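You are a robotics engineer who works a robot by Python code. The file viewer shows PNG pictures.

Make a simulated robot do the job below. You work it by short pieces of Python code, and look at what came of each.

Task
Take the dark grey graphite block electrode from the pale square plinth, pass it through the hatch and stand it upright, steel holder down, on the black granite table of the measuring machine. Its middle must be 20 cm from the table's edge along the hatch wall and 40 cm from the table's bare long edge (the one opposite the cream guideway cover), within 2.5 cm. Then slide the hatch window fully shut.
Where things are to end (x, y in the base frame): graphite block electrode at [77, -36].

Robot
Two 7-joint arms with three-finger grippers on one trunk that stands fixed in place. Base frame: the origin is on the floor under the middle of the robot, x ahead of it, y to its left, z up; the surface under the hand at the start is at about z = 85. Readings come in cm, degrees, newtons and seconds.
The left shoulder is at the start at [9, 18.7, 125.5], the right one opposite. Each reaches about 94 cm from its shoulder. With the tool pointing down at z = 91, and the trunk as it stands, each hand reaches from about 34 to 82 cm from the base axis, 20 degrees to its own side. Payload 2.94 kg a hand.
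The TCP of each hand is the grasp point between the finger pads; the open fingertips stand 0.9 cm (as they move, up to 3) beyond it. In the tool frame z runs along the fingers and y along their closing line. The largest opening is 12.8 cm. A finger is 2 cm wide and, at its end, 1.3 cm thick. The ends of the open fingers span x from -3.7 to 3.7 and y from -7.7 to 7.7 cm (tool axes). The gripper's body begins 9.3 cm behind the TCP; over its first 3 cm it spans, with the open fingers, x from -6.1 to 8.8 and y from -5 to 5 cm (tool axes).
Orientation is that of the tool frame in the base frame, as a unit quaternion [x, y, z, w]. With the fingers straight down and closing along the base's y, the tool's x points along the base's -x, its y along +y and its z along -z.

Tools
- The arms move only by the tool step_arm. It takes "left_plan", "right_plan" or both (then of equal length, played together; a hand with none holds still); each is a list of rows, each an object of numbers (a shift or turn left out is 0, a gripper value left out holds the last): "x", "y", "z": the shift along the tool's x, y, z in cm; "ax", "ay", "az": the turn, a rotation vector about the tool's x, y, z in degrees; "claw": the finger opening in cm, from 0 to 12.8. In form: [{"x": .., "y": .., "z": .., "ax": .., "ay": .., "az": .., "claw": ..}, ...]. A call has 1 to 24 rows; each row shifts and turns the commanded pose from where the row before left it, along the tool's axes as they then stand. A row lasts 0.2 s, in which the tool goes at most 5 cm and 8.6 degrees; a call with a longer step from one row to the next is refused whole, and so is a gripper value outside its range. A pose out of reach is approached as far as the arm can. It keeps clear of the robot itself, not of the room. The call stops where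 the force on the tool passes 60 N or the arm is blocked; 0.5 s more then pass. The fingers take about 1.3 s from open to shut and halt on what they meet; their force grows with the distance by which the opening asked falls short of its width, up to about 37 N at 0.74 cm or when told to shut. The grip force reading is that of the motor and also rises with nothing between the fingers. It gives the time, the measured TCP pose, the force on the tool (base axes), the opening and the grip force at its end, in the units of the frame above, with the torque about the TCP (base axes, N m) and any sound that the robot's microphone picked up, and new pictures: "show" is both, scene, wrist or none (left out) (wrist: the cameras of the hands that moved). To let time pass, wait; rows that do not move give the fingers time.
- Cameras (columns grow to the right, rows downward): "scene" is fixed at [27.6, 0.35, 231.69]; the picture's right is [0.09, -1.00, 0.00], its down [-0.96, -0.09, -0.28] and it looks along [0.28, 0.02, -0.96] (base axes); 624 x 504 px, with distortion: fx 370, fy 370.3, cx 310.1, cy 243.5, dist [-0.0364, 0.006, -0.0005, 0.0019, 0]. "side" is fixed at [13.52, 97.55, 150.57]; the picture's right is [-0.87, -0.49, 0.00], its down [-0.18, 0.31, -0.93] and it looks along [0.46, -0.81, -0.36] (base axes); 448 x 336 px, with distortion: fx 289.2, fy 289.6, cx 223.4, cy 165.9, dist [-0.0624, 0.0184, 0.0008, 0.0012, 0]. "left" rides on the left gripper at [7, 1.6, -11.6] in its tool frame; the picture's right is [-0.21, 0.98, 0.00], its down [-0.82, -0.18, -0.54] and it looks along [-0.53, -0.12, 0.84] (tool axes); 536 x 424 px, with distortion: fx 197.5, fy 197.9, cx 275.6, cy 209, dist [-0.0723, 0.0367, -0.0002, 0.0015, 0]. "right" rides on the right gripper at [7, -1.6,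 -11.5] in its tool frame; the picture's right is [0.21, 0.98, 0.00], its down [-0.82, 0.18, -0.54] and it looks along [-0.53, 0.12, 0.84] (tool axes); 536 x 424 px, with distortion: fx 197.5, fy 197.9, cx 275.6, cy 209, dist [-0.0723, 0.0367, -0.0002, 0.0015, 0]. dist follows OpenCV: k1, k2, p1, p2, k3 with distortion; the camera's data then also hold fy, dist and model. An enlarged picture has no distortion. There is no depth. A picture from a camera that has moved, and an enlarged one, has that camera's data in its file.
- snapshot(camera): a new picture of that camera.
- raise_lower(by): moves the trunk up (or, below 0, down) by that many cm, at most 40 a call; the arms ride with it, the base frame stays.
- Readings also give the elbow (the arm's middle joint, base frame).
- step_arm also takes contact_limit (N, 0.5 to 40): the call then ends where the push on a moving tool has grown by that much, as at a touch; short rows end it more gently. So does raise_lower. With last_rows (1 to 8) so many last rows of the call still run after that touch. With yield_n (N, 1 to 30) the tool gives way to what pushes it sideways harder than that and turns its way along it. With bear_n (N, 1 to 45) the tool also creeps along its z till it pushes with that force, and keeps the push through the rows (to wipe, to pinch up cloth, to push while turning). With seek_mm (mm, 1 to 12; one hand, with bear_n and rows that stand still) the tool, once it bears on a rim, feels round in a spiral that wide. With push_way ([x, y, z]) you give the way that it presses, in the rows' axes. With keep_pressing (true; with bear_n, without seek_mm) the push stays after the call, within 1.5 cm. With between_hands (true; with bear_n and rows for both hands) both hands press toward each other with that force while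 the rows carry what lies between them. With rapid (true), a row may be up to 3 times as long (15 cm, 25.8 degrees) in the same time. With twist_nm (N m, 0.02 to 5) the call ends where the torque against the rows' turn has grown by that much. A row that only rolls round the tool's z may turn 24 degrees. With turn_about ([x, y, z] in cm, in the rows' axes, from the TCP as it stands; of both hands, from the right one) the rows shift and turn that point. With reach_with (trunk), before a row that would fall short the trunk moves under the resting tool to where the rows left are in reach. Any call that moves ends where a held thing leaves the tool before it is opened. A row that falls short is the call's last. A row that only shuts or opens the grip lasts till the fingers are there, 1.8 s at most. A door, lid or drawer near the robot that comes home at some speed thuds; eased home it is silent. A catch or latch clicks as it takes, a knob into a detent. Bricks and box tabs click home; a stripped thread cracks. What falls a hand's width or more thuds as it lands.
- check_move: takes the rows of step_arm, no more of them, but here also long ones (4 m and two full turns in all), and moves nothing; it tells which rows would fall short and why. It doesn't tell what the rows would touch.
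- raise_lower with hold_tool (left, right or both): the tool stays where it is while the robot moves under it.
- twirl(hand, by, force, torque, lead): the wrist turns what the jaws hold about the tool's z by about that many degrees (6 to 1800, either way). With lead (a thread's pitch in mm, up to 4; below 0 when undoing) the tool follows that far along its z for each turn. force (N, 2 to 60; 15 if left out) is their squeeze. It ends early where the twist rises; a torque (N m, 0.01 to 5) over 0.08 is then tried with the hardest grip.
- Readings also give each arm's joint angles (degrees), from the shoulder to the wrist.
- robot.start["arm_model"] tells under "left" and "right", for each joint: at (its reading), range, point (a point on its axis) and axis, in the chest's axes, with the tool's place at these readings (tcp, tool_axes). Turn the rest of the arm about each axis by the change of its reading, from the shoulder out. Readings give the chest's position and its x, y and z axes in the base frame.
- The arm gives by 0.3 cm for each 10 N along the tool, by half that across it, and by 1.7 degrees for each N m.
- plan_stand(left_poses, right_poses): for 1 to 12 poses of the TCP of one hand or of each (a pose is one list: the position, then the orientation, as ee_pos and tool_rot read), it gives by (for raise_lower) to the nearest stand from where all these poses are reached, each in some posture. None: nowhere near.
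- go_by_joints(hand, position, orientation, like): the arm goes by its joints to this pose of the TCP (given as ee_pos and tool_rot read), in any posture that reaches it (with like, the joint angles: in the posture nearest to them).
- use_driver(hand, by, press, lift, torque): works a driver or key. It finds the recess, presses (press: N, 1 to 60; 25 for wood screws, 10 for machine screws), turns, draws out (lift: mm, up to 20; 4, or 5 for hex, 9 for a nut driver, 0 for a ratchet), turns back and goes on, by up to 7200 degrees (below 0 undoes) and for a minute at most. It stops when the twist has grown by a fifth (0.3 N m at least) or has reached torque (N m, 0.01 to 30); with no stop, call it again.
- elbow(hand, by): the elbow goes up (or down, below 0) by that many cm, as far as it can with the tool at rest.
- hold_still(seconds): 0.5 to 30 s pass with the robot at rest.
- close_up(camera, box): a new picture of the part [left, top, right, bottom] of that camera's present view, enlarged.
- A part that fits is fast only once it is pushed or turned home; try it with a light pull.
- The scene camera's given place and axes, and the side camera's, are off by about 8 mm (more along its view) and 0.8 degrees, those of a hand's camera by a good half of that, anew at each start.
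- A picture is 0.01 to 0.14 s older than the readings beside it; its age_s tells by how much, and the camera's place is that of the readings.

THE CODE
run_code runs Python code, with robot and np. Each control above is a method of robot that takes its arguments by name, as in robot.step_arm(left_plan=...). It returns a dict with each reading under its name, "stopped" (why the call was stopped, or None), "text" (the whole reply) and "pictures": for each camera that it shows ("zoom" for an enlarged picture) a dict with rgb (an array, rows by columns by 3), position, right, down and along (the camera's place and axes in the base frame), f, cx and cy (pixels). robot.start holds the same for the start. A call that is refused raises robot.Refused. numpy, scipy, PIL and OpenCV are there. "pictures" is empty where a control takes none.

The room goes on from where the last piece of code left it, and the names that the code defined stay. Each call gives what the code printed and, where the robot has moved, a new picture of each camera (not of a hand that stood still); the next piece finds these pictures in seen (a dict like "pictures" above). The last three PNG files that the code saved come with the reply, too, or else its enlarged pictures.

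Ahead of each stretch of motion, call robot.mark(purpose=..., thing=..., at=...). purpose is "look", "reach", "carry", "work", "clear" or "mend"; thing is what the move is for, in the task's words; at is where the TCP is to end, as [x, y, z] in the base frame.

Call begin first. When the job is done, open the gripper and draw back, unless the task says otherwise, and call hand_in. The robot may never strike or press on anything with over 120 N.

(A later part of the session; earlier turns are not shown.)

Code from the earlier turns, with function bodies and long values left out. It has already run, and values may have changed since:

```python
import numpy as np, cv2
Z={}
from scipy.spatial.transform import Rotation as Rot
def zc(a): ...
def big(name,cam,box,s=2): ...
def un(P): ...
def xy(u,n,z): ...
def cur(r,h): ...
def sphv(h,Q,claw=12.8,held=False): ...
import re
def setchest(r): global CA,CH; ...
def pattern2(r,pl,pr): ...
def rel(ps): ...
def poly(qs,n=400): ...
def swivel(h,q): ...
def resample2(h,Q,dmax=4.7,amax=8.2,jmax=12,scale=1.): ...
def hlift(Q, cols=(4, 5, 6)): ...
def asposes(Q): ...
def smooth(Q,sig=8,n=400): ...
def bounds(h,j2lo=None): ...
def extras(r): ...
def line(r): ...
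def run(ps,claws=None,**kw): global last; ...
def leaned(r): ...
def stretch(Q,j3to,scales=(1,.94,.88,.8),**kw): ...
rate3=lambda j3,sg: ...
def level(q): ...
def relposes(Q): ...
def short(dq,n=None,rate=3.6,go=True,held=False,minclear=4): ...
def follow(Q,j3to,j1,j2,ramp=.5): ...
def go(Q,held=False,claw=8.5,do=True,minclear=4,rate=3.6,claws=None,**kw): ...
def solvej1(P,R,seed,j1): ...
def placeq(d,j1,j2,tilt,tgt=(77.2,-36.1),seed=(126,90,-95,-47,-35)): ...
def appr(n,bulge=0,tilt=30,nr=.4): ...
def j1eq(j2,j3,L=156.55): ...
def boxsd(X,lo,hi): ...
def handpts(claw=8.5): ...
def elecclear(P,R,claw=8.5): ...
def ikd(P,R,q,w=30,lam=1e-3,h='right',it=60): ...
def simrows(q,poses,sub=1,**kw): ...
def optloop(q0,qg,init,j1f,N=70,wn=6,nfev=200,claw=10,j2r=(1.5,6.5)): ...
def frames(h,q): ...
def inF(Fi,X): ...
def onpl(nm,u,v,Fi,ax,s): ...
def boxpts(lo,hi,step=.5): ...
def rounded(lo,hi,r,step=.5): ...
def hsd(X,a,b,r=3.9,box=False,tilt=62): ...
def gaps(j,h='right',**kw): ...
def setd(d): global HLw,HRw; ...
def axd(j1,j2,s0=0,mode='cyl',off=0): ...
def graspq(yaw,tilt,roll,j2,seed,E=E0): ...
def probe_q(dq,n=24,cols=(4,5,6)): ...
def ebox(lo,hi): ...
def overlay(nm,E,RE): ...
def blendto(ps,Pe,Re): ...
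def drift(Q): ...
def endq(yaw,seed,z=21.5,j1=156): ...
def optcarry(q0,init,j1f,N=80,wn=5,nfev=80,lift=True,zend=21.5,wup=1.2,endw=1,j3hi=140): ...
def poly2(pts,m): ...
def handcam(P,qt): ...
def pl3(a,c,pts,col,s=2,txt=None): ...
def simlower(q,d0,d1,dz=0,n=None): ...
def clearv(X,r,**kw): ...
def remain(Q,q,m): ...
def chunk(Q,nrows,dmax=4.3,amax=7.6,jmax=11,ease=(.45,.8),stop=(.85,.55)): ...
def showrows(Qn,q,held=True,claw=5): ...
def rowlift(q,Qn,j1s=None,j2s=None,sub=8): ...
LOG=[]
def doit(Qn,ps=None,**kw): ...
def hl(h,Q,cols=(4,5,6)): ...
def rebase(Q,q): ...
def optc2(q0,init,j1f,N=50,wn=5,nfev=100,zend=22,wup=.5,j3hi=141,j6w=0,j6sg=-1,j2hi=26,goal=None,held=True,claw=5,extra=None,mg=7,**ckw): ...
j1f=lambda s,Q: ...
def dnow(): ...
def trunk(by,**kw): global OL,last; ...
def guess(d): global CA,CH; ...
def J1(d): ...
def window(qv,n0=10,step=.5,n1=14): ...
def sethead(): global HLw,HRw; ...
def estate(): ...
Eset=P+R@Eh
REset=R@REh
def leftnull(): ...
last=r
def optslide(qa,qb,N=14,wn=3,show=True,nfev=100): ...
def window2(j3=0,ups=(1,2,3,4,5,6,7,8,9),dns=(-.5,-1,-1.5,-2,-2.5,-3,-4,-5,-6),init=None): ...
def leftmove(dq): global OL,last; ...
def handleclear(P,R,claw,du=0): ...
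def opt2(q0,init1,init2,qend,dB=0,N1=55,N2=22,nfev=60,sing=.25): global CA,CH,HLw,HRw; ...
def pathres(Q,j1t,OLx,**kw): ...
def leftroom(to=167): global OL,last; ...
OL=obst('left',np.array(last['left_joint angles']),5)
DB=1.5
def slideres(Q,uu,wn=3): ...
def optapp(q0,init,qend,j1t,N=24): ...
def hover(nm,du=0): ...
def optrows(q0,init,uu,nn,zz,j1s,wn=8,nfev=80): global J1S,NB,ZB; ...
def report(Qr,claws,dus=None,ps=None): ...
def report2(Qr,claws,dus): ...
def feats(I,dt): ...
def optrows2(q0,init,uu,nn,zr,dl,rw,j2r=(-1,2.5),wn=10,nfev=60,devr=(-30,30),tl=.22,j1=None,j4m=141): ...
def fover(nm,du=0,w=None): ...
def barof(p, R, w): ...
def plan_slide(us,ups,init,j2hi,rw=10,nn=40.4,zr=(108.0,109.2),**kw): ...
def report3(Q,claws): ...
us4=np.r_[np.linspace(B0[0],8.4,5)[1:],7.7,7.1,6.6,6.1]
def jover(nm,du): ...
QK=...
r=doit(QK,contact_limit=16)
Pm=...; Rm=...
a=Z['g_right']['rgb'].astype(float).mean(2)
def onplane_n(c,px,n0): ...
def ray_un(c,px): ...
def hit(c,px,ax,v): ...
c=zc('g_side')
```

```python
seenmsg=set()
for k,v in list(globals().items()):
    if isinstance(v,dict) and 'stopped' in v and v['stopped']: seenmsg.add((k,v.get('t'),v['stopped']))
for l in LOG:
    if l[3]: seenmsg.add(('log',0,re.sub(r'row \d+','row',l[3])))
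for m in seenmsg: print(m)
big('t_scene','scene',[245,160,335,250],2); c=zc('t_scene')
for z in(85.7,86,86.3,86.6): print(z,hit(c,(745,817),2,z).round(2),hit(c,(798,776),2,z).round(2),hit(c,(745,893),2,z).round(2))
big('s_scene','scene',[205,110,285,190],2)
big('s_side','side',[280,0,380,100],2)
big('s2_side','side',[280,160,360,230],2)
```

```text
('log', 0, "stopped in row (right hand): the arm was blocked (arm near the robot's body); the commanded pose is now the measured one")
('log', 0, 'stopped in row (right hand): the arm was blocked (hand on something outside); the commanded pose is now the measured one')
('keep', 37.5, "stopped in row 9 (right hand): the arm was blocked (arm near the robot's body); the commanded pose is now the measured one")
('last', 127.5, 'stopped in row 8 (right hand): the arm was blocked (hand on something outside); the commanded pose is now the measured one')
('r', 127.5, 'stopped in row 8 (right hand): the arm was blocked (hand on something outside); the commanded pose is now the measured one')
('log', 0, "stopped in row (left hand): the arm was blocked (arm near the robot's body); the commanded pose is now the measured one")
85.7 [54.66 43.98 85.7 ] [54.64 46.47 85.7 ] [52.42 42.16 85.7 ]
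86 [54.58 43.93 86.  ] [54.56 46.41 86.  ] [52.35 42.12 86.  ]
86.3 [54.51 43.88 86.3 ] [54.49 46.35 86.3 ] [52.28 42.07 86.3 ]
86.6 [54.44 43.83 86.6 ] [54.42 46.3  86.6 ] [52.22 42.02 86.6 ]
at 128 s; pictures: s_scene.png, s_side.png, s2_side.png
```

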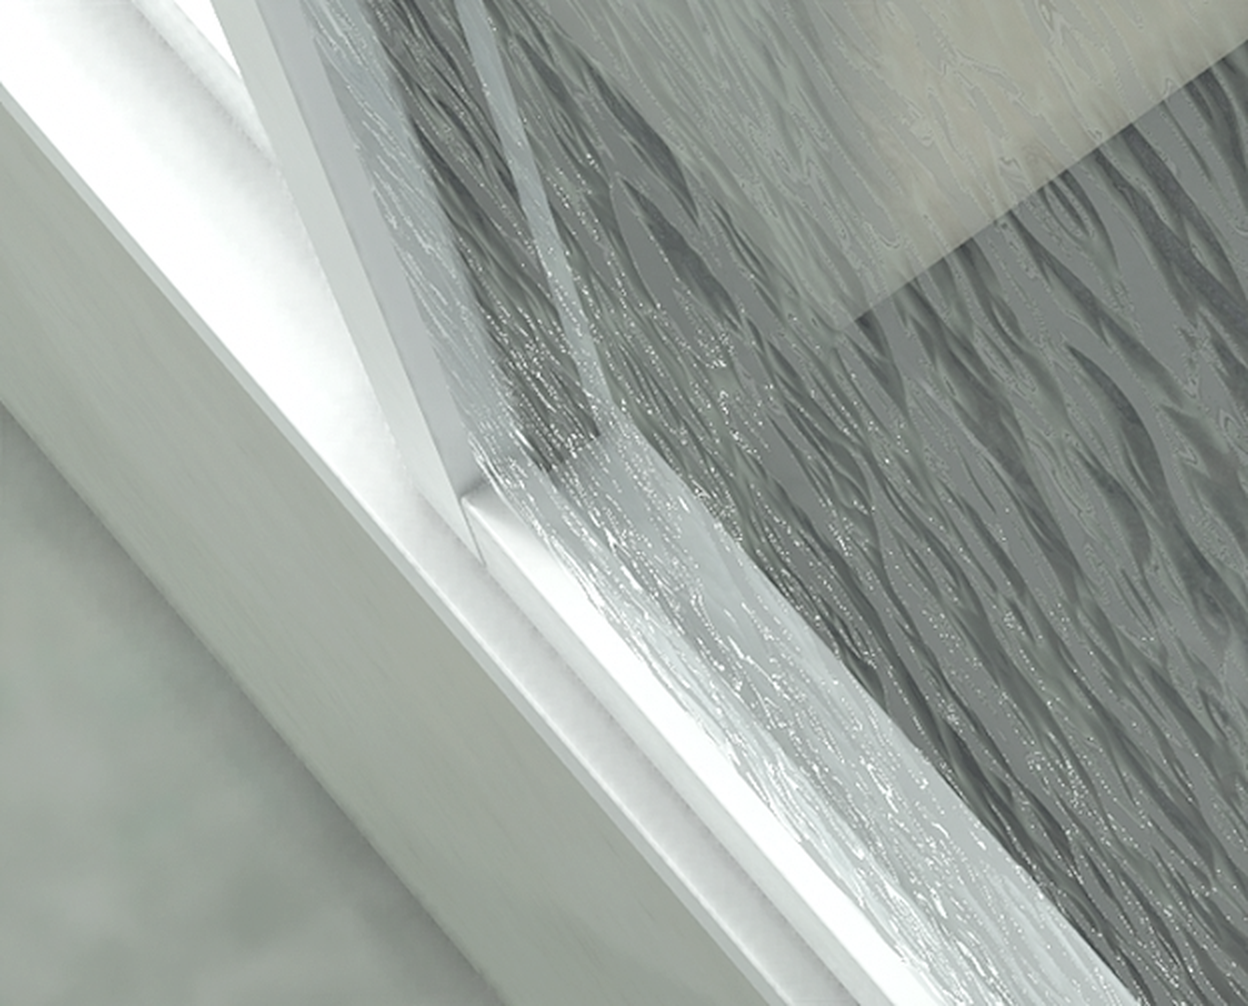

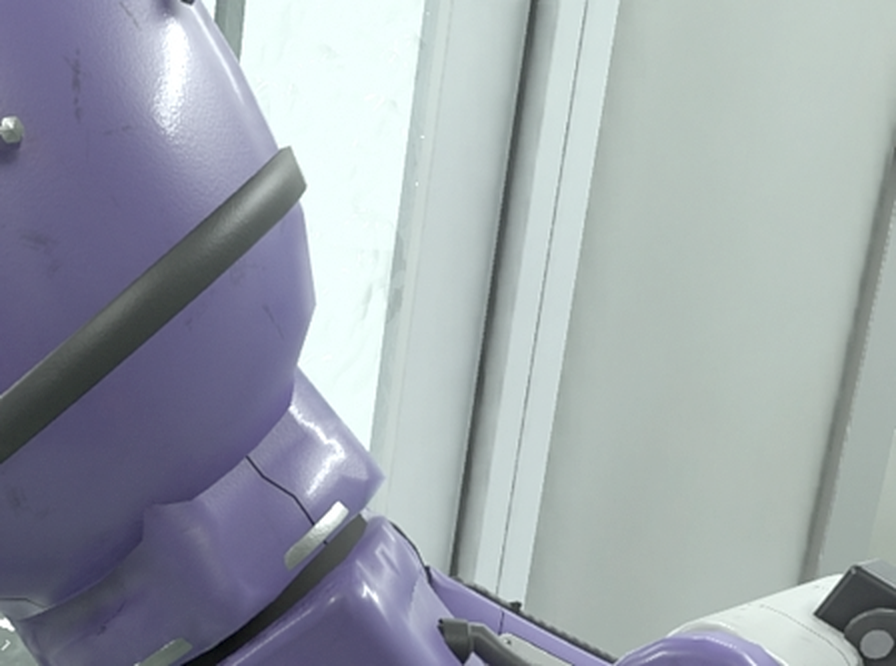

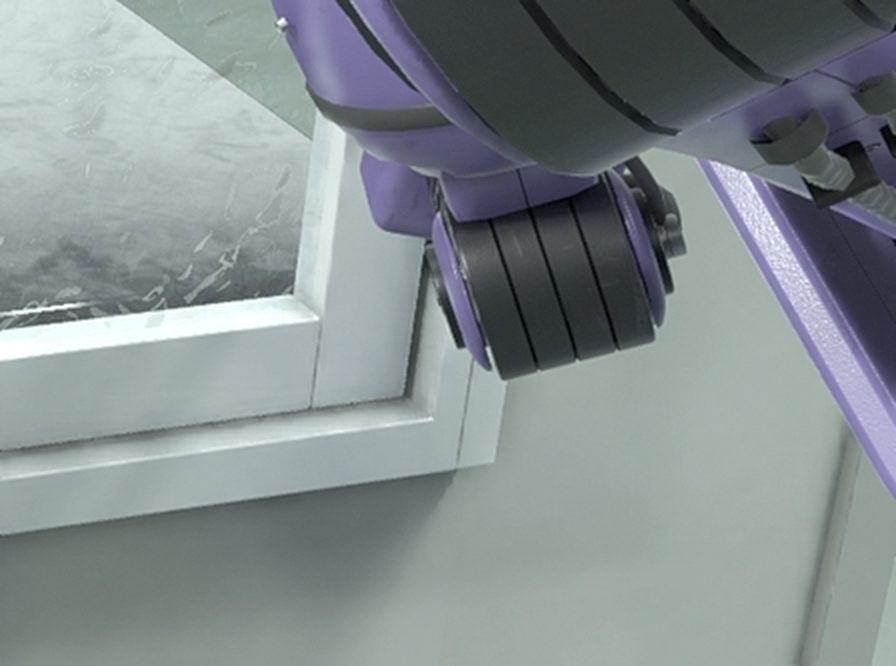

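```python
setchest(last); sethead()
Pm,Rm=cur(last,'right'); B0=un((Pm+Rm[:,2]*DB)[None])[0]; print(B0)
us5=B0[0]-np.arange(1,7)*.24
init=np.stack([np.interp(-us5,-us4,QK[:,j]) for j in range(7)],1)
QL=plan_slide(us5,np.r_[.1,.04,.03,.03,.03,.03],init,np.linspace(3,4.6,7),rw=5,nn=np.linspace(B0[1],40.5,7)[1:],zr=(108.2,108.9),j4m=142)
report3(QL,2.34)
```

```text
[  7.33  40.7  108.83]
cost 2.03 off [ 0.06 -0.01 -0.04]
cost 1.57 off [ 0.06 -0.01 -0.04]
cost 1.57 off [ 0.06 -0.01 -0.04]
1 [ 156.3    3.1 -138.4  141.8  -63.6   95.7   29.6] B [  7.1  40.7 108.9] bar 7.3 pad 1.4 dev 25 tilt 3 roll 6 step 0.2/0.4 gap 0.11 clr [-0.1, 0.7, 1.4] 8
2 [ 156.3    3.4 -138.4  142.   -63.4   95.4   29.9] B [  6.9  40.6 108.9] bar 7.1 pad 1.4 dev 26 tilt 3 roll 6 step 0.2/0.6 gap 0.1 clr [-0.1, 0.8, 1.3] 8
3 [ 156.4    3.6 -138.4  142.1  -63.    95.2   30.2] B [  6.6  40.6 108.9] bar 6.8 pad 1.5 dev 26 tilt 3 roll 7 step 0.2/0.7 gap 0.09 clr [-0.1, 0.8, 1.2] 8
4 [ 156.4    3.9 -138.5  142.1  -62.7   94.9   30.6] B [  6.4  40.6 108.9] bar 6.5 pad 1.5 dev 27 tilt 3 roll 7 step 0.2/0.8 gap 0.08 clr [-0.1, 0.8, 1.2] 9
5 [ 156.4    4.1 -138.6  142.1  -62.3   94.6   31. ] B [  6.1  40.5 108.9] bar 6.2 pad 1.6 dev 28 tilt 3 roll 8 step 0.2/0.9 gap 0.07 clr [-0.1, 0.8, 1.1] 9
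6 [ 156.5    4.3 -138.8  142.1  -61.9   94.4   31.5] B [  5.9  40.5 108.9] bar 5.9 pad 1.6 dev 28 tilt 3 roll 8 step 0.2/0.9 gap 0.06 clr [-0.1, 0.8, 1.2] 9
r:......
at 128 s; pictures: scene, side
```

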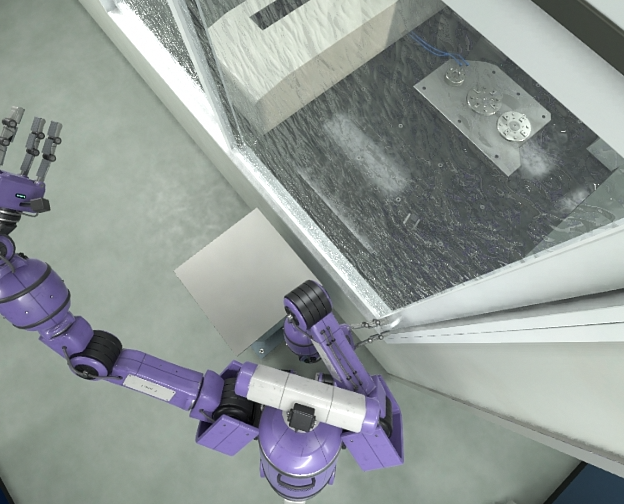

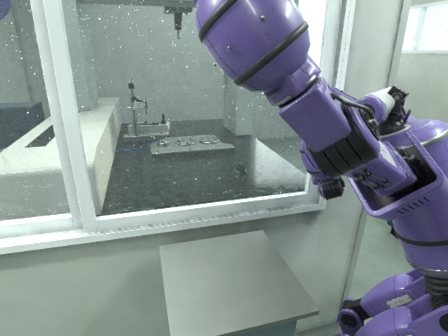

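```python
def sash_edge():
    big('g_scene','scene',[500,250,620,350],2); c=zc('g_scene'); a=Z['g_scene']['rgb'].astype(float).mean(2); o=[]
    for col in(200,600,1000):
        p=a[:,col-2:col+3].mean(1); y0=int(599+(386-599)*col/1247); seg=p[y0-120:y0+100]; i=np.argmin(seg[2:]-seg[:-2])+1+y0-120
        o.append(round(float(hit(c,(col,i),1,43.9)[0]),2))
    return o
print('before',sash_edge())
robot.mark(purpose='work',thing='hatch window',at=[round(float(v),1) for v in relposes(QL)[2][0]])
r=doit(QL[:3],contact_limit=15)
if r:
    print(r['text'][-620:])
    Pm,Rm=cur(last,'right'); print(leaned(r),barof(Pm,Rm,r['right_width']))
    print('after',sash_edge())
```

```text
before [4.6, 4.62, 4.64]
r:...
t 128.8 [33.41, -22.16, 108.75] [156.4, 3.6, -138.1, 141.6, -63.6, 95.9, 29.1] F [5.5, 3.2, -3.9] w 2.45 | stop: stopped in row 3 (right hand): the force on the tool changed by as muc {"right joints allow a turn about the tool's z of": [0.0, 0.0], 'stops so far': 24}
gaps [0.93 0.84 0.08] grip 2.5
contact_force: [5.5, 3.2, -3.9]
right_ft_torque: [-0.14, 0.23, 0.11]
right_width: 2.45
right_finger_force: 2.5
right_joint angles: [156.4, 3.6, -138.1, 141.6, -63.6, 95.9, 29.1]
right_elbow: [36.06, 0.88, 139.41]
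right joints allow a turn about the tool's z of: [0.0, 0.0]
trunk travel left (down, up): [-42.0, 12.7]
chest position: [5.38, -0.01, 121.2]
chest axes: [[0.8881, -0.0003, -0.4596], [0.0, 1.0, -0.0006], [0.4596, 0.0005, 0.8881]]
stops so far: 24
stopped in row 3 (right hand): the force on the tool changed by as much as was asked; the commanded pose now lies on the row's line, as far along as the tool got
False (np.float64(7.621807390163496), np.float64(1.371114605078764))
after [4.6, 4.62, 4.64]
at 129 s; pictures: scene, right, side, g_scene.png
```

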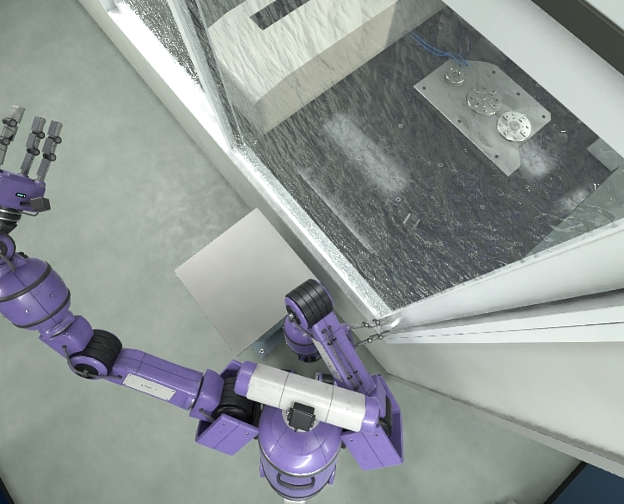

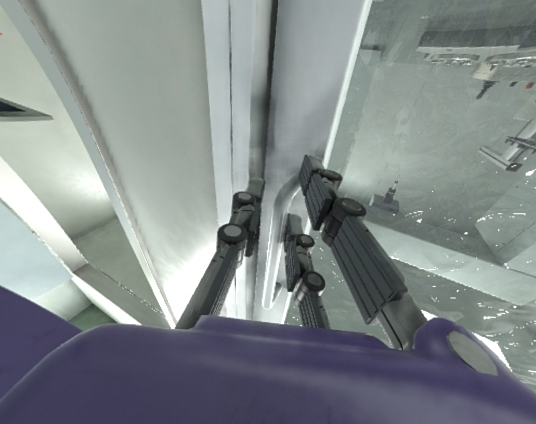

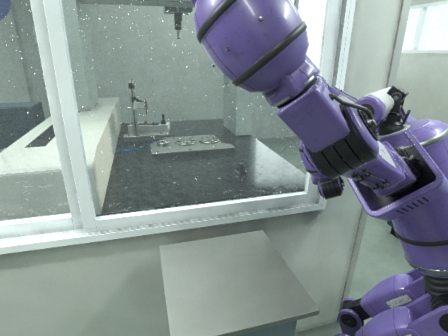

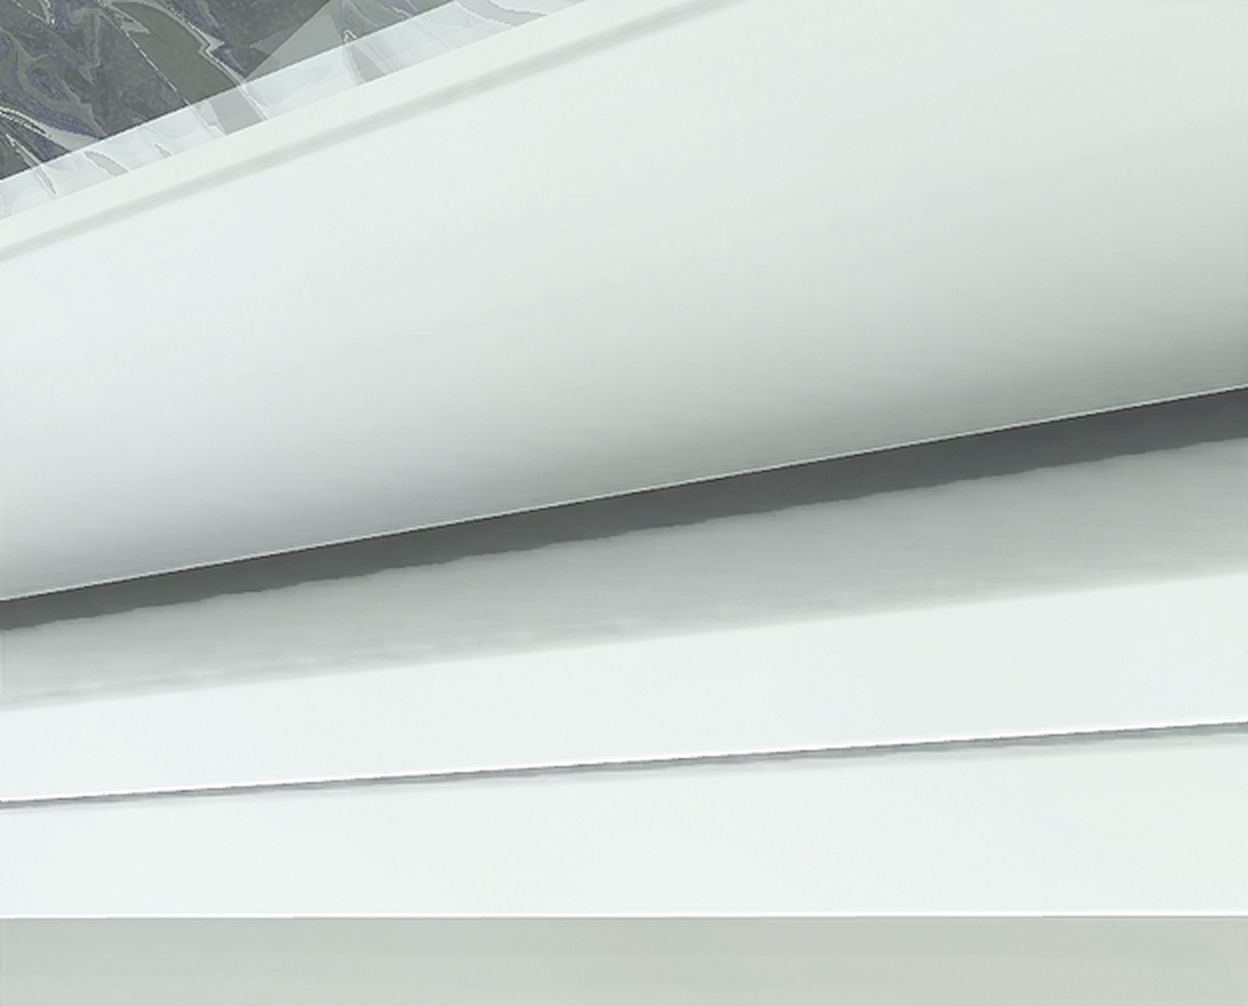

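```python
setchest(last); sethead()
Pm,Rm=cur(last,'right'); B0=un((Pm+Rm[:,2]*DB)[None])[0]; print(B0); q3=np.array(last['right_joint angles'])
us6=np.array([8.0,9.1,10.6,12.8,15.6,18.3,20.0,20.7]); ns6=np.array([39.9,38.1,35.7,33.3,31.3,29.9,29.2,28.9])
QM=plan_slide(us6,np.r_[.15,.08,.05,.04,.03,.03,.02,.02],np.tile(q3,(8,1))+np.outer(np.linspace(.1,1,8),[0,0,8,-8,-5,-3,-3]),3.7,rw=np.r_[3,3,np.ones(6)],nn=ns6,zr=(108.2,109.0),j4m=142,tl=.3)
cl6=[3.4,4.2,5.0,8,12.8,12.8,12.8,12.8]
ps=relposes(QM); S_=simrows(q3,asposes(QM)); X,r_,_,_=sphv('right',S_,12.8); D=clearv(X,r_,other=OL,skip=('head','lintel','sash','handle','jamb','sill','table')); P0,R0=Pm,Rm
for i,(p,R) in enumerate(ps):
    zn=un(R[:,2][None])[0]; bt=R.T@(np.array(xy(7.55,40.45,109))-p)
    print(i+1,S_[i].round(1),p.round(1),'dev %.0f tilt %.0f roll %.0f'%(np.degrees(np.arctan2(-zn[0],zn[1])),np.degrees(np.arcsin(R[2,2])),np.degrees(np.arcsin(R[2,1]))),'step %.1f/%.1f'%(np.linalg.norm(p-P0),np.degrees(Rot.from_matrix(R0.T@R).magnitude())),'bar in tool',bt.round(1),[[round(float(a[0]),1) for a in handleclear(p[None],R[None],w,7.55-57.75)] for w in(2.4,cl6[i])],{k:round(float(v[i].min()),1) for k,v in D.items()},gaps(S_[i])); P0,R0=p,R
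print(pattern2(last,None,ps))
```

```text
[  7.32  40.65 108.82]
cost 25.27 off [ 0.09  0.01 -0.08]
cost 25.25 off [ 0.09  0.01 -0.08]
cost 25.25 off [ 0.09  0.01 -0.08]
1 [ 156.6    3.4 -136.8  140.1  -62.1   97.    27.2] [ 33.4 -21.1 108.7] dev 26 tilt 3 roll 5 step 1.0/1.0 bar in tool [-0.2 -0.1  2.2] [[0.1, 1.5, 2.6], [0.6, 1.3, 2.5]] {'plinth': 25.0, 'torso': 8.8, 'other': 8.8} [0.95 0.81 0.05]
2 [ 156.6    3.  -133.8  137.1  -58.6   99.1   23.5] [ 32.9 -19.1 108.6] dev 27 tilt 3 roll 3 step 2.1/2.7 bar in tool [-0.2 -0.3  4.3] [[1.1, 3.3, 4.7], [1.7, 2.9, 4.6]] {'plinth': 24.2, 'torso': 9.0, 'other': 7.7} [0.96 0.79 0.05]
3 [ 156.7    2.7 -130.2  133.   -54.5  101.9   18.7] [ 32.3 -16.3 108.5] dev 29 tilt 2 roll -0 step 2.8/3.8 bar in tool [-0.3 -0.4  7.1] [[3.7, 5.8, 7.6], [4.2, 5.1, 7.5]] {'plinth': 23.5, 'torso': 9.4, 'other': 6.4} [0.96 0.78 0.08]
4 [ 156.7    2.8 -126.6  127.9  -51.5  105.    13.6] [ 32.2 -13.  108.3] dev 31 tilt 0 roll -3 step 3.3/3.9 bar in tool [-0.6 -0.8 10.3] [[6.8, 8.1, 10.9], [7.5, 6.7, 10.9]] {'plinth': 23.0, 'torso': 9.8, 'other': 5.4} [0.97 0.77 0.14]
5 [ 156.8    3.2 -123.5  122.2  -50.2  107.8    8.6] [ 32.8  -9.6 108.3] dev 32 tilt -3 roll -5 step 3.5/3.7 bar in tool [-1.2 -2.  13.5] [[9.9, 9.9, 14.2], [11.0, 7.2, 14.3]] {'plinth': 22.1, 'torso': 9.8, 'other': 5.0} [0.97 0.76 0.19]
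6 [ 156.8    3.5 -121.2  117.3  -50.2  110.     4.7] [ 33.8  -6.7 108.3] dev 33 tilt -5 roll -6 step 3.0/3.0 bar in tool [-1.8 -3.5 16. ] [[12.6, 11.2, 17.1], [13.0, 8.4, 16.7]] {'plinth': 21.5, 'torso': 9.9, 'other': 4.9} [0.97 0.75 0.25]
7 [ 156.8    3.6 -119.9  114.4  -50.8  111.     2.5] [ 34.5  -5.1 108.4] dev 33 tilt -7 roll -6 step 1.8/1.8 bar in tool [-2.3 -4.7 17.5] [[14.2, 11.8, 18.8], [14.2, 9.1, 18.1]] {'plinth': 21.3, 'torso': 9.9, 'other': 5.0} [0.97 0.75 0.28]
8 [ 156.8    3.6 -119.4  113.2  -51.   111.3    1.7] [ 34.8  -4.4 108.4] dev 33 tilt -8 roll -6 step 0.8/0.8 bar in tool [-2.6 -5.2 18. ] [[14.9, 12.1, 19.5], [14.7, 9.4, 18.8]] {'plinth': 21.3, 'torso': 9.9, 'other': 5.0} [0.98 0.74 0.29]
r:........
at 129 s; pictures: scene, side
```

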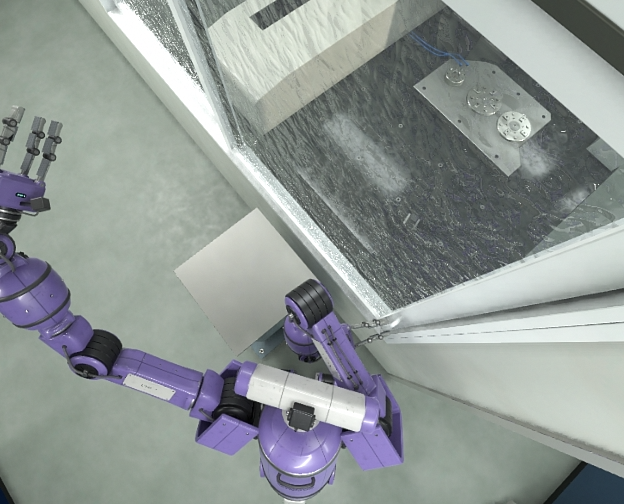

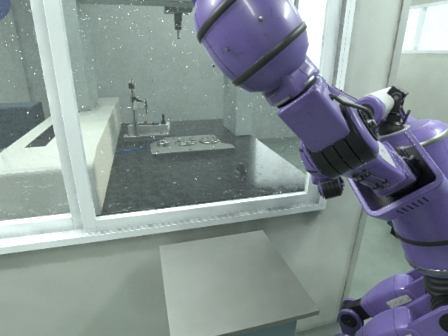

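```python
us6=np.array([7.85,8.8,10.3,12.9,16.2,19.3,21.4,22.3]); ns6=np.array([39.9,38.1,35.8,33.7,32.1,31.1,30.6,30.4])
QM=plan_slide(us6,np.r_[.15,.08,.05,.04,.03,.03,.02,.02],QM,3.6,rw=np.r_[3,3,np.ones(6)],nn=ns6,zr=(108.2,109.0),j4m=142,tl=.3)
ps=relposes(QM); S_=simrows(q3,asposes(QM)); X,r_,_,_=sphv('right',S_,12.8); D=clearv(X,r_,other=OL,skip=('head','lintel','sash','handle','jamb','sill','table'))
bt=np.array([R.T@(np.array(xy(7.55,40.45,109))-p) for p,R in ps]); print(bt[:3].round(2),S_[-1].round(1),{k:round(float(v.min()),1) for k,v in D.items()})
hc=np.array([[a[0] for a in handleclear(p[None],R[None],w,7.55-57.75)] for (p,R),w in zip(ps,cl6)]); print(hc.round(1))
assert min(v.min() for v in D.values())>5 and bt[:2,1].min()>-.2 and hc[1:].min()>1.2
robot.mark(purpose='clear',thing='hatch window',at=[round(float(v),1) for v in ps[-1][0]])
r=doit(QM,claws=cl6)
if r:
    print(r['text'][-620:]); print(leaned(r),'sash edge',sash_edge())
    big('f_scene','scene',[340,270,450,370],2)
    big('e_scene','scene',[370,185,450,255],2)
    big('e_side','side',[205,140,275,200],2)
```

```text
cost 22.2 off [ 0.09  0.01 -0.08]
cost 22.18 off [ 0.09  0.01 -0.08]
cost 22.18 off [ 0.09  0.01 -0.08]
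[[-0.14 -0.02  2.13]
 [-0.18 -0.03  4.17]
 [-0.3  -0.14  6.91]] [ 156.8    3.5 -121.2  112.   -54.7  111.7    0.5] {'plinth': 20.7, 'torso': 8.7, 'other': 5.4}
[[ 0.6  1.3  2.4]
 [ 1.9  2.9  4.5]
 [ 4.1  5.   7.3]
 [ 7.1  6.3 10.6]
 [10.2  6.5 13.7]
 [12.   7.5 16. ]
 [13.3  8.  17.6]
 [13.9  8.2 18.2]]
r:........
t 130.9 [36.86, -4.21, 108.66] [156.6, 4.1, -121.0, 111.6, -54.7, 112.5, 1.4] F [-0.1, -0.2, -0.2] w 12.8 | stop: None {"right joints allow a turn about the tool's z of": [0.0, 0.0], 'stops so far': 24}
gaps [0.96 0.8  0.3 ] grip 0.0
2.7, 100.7, -85.1, 51.7, -51.0, 46.3, -107.8]
left_elbow: [18.94, 50.99, 137.89]
right_ee_pos: [36.86, -4.21, 108.66]
right_tool_rot: [0.443, 0.605, -0.421, 0.511]
right_contact_force: [-0.1, -0.2, -0.2]
right_ft_torque: [0.0, -0.02, -0.03]
right_width: 12.8
right_finger_force: 0.0
right_joint angles: [156.6, 4.1, -121.0, 111.6, -54.7, 112.5, 1.4]
right_elbow: [35.46, 1.22, 140.25]
right joints allow a turn about the tool's z of: [0.0, 0.0]
trunk travel left (down, up): [-42.0, 12.7]
chest position: [5.23, -0.02, 121.21]
chest axes: [[0.8885, 0.0, -0.4588], [0.0, 1.0, 0.0], [0.4588, 0.0, 0.8885]]
stops so far: 24
False sash edge [4.6, 4.62, 4.64]
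at 131 s; pictures: scene, right, side, f_scene.png, e_scene.png, e_side.png
```

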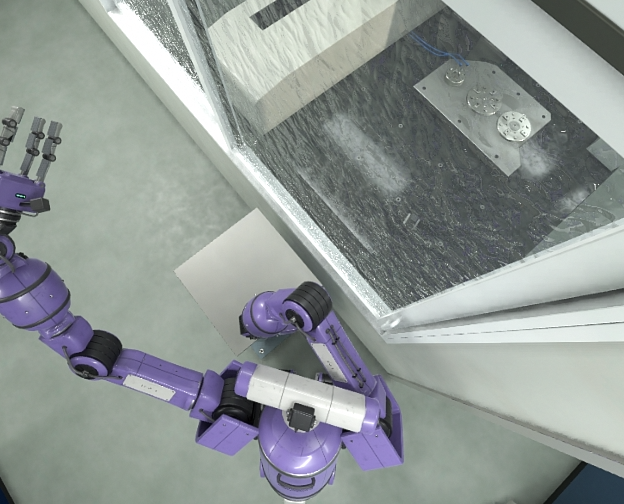

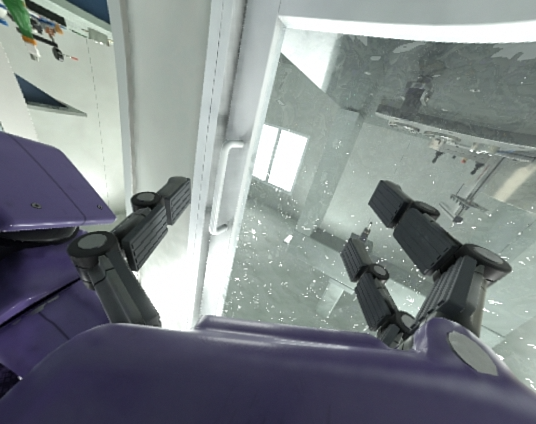

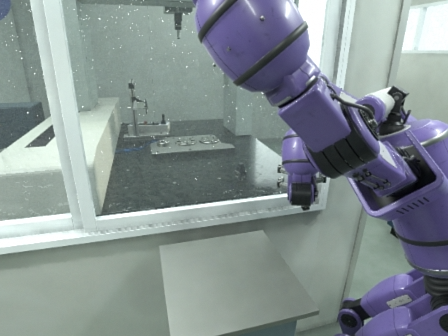

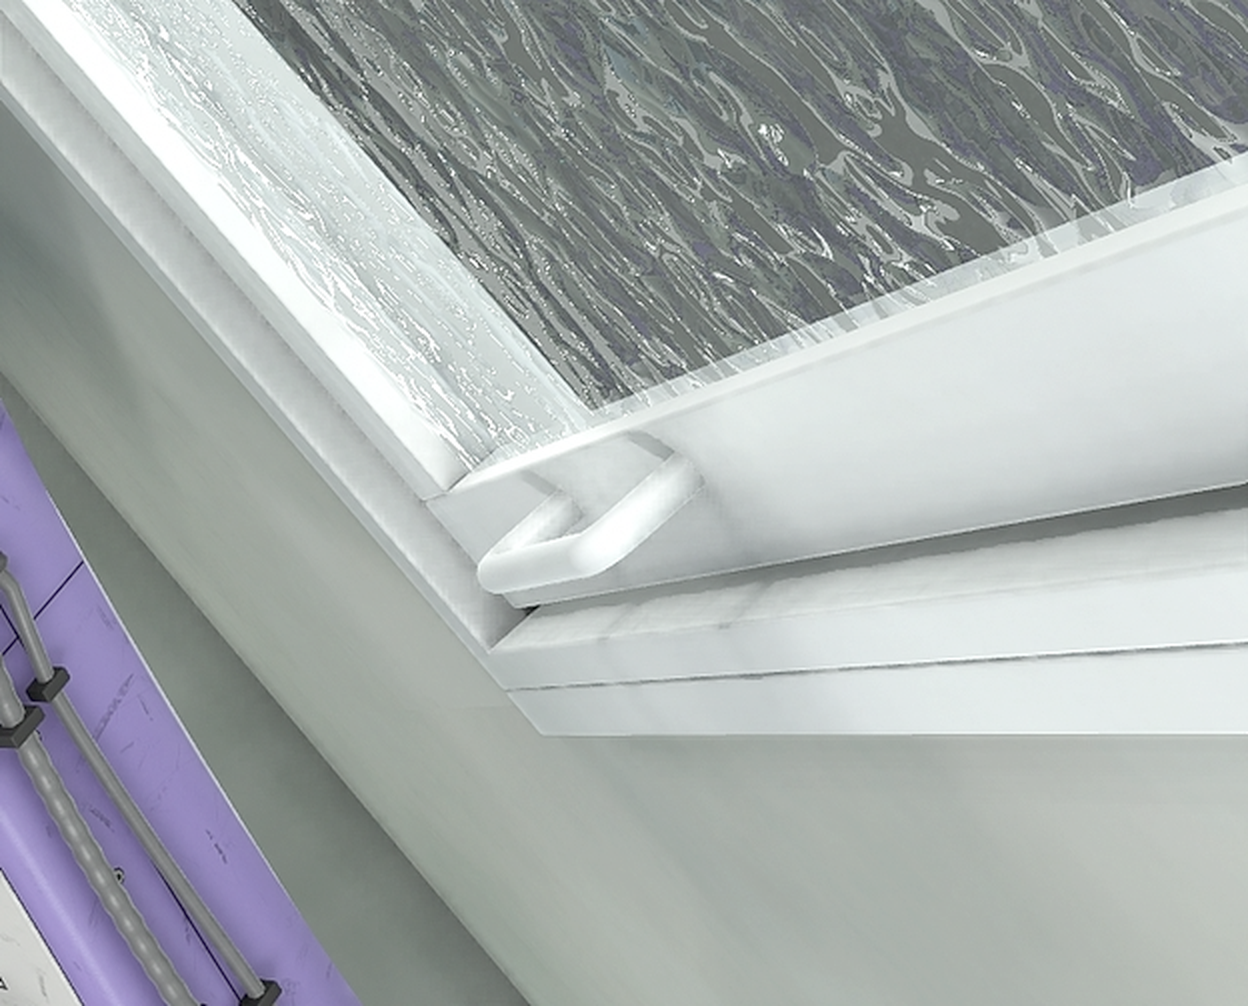

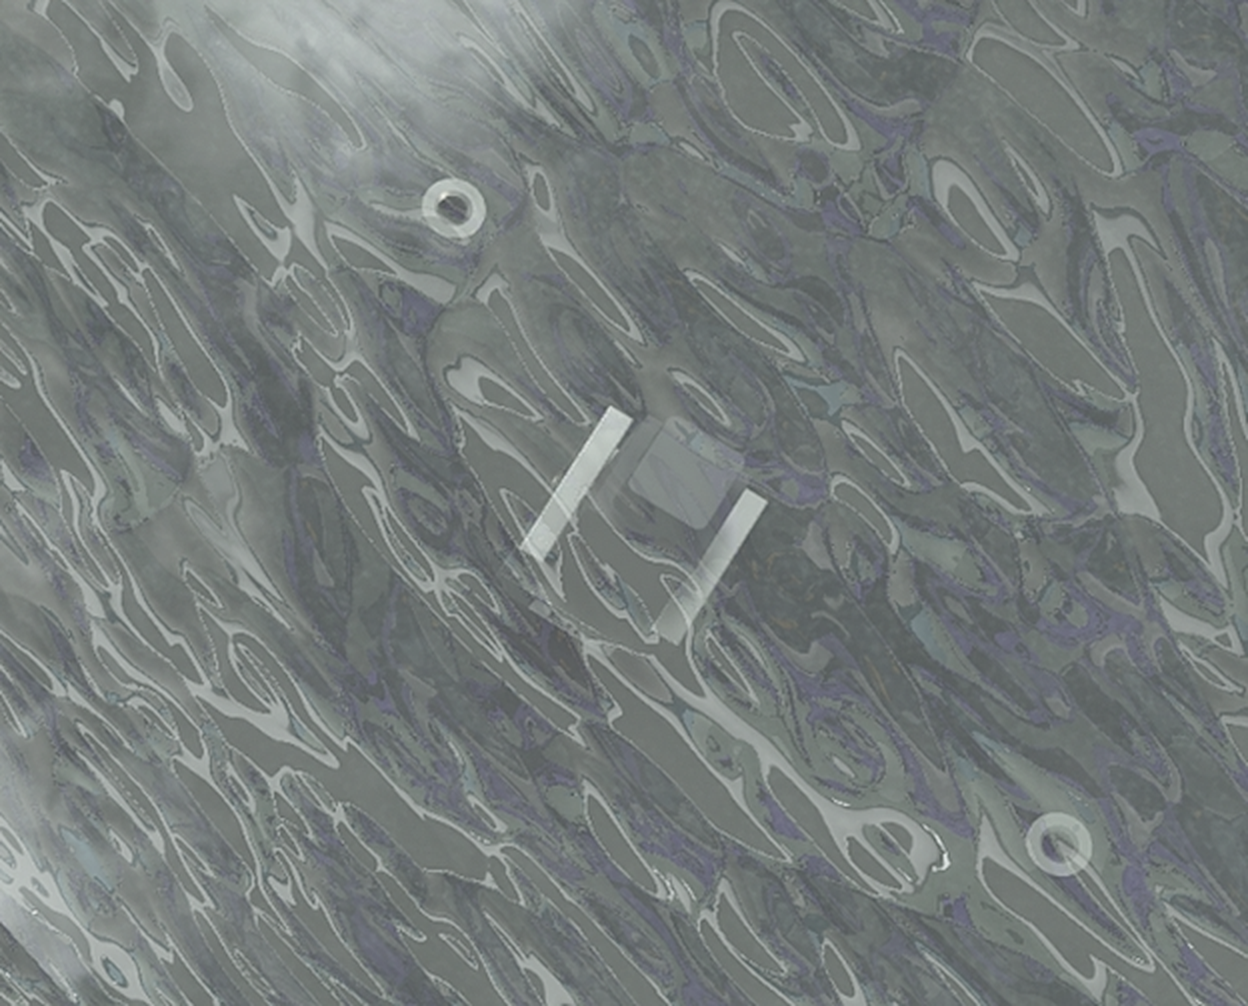

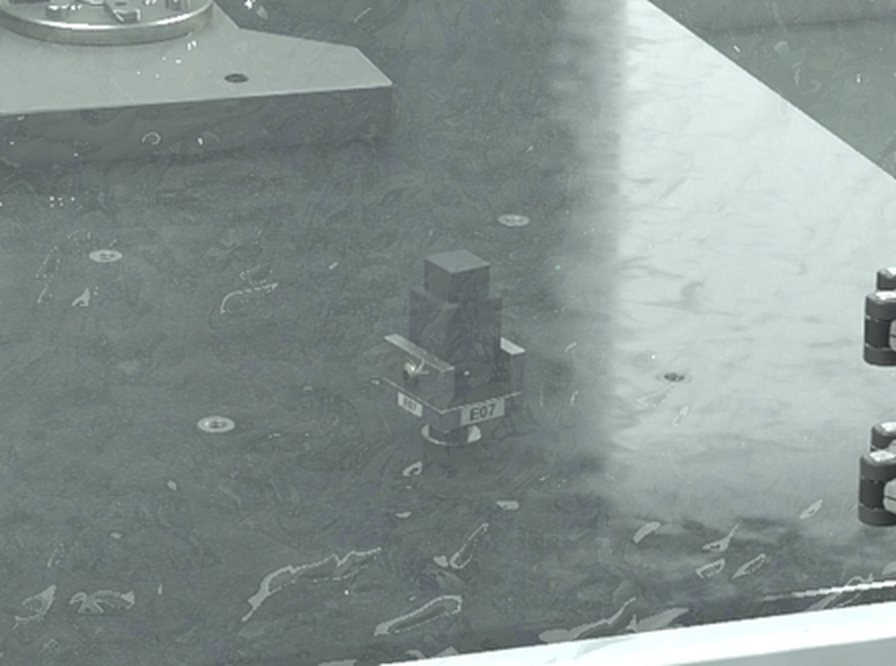

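```python
print(np.round(Eset,2))
overlay('e_scene',Eset,REset); overlay('e_side',Eset,REset)
o1,d1=ray_un(zc('e_scene'),(686,473)); o2,d2=ray_un(zc('e_side'),(457,262))
s=np.linalg.lstsq(np.c_[d1,-d2],o2-o1,rcond=None)[0]; a,b=o1+s[0]*d1,o2+s[1]*d2
print('top centre',np.round(xy(*(a+b)/2),2),'ray miss',np.linalg.norm(a-b).round(2))
```

```text
[ 77.18 -36.16  84.88]
top centre [ 77.51 -36.16  94.33] ray miss 0.02
at 131 s; pictures: e_scene.png, e_side.png
```

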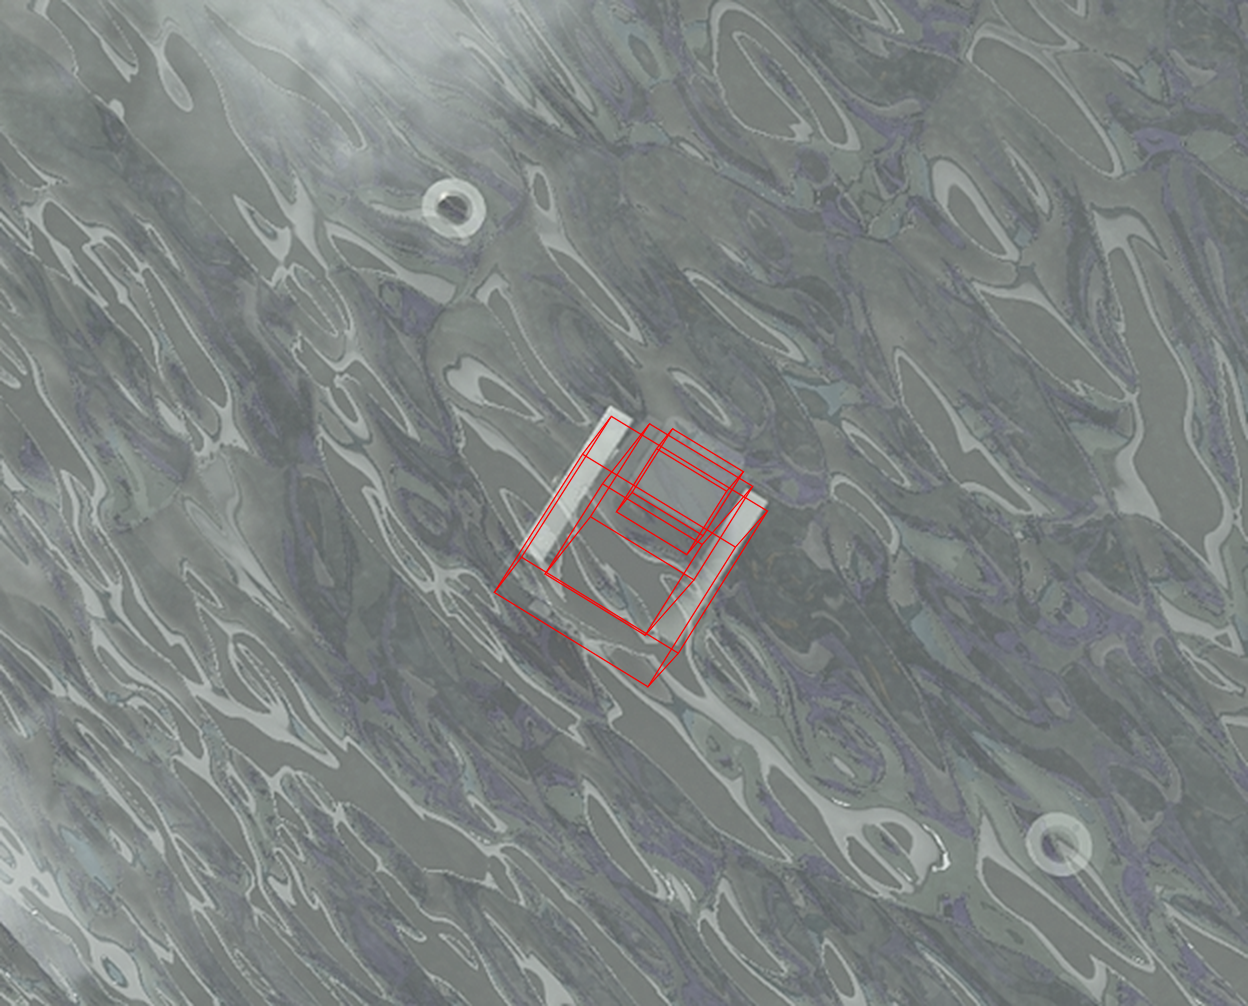

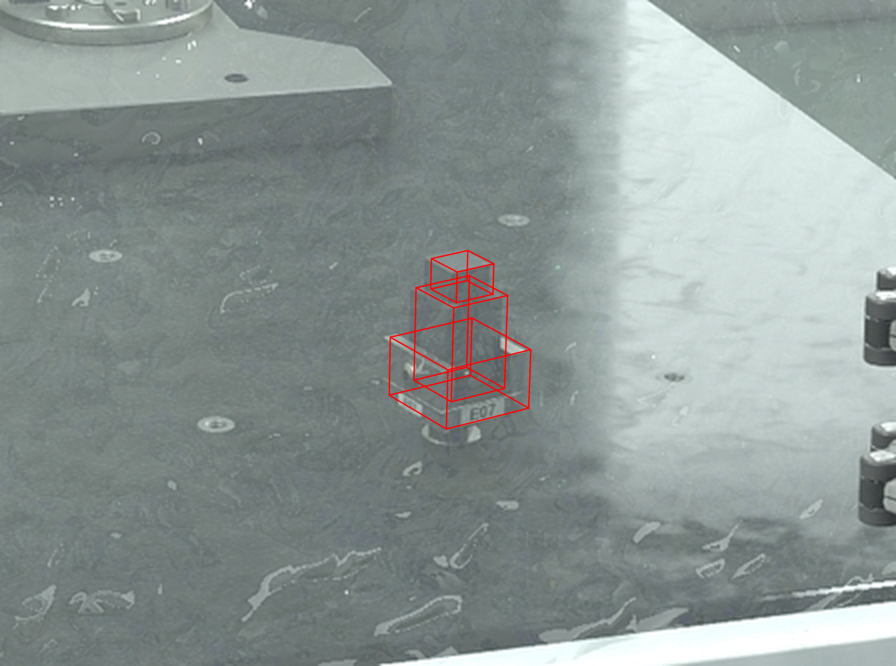

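Request:
hand_in()

```text
Handed in.
```

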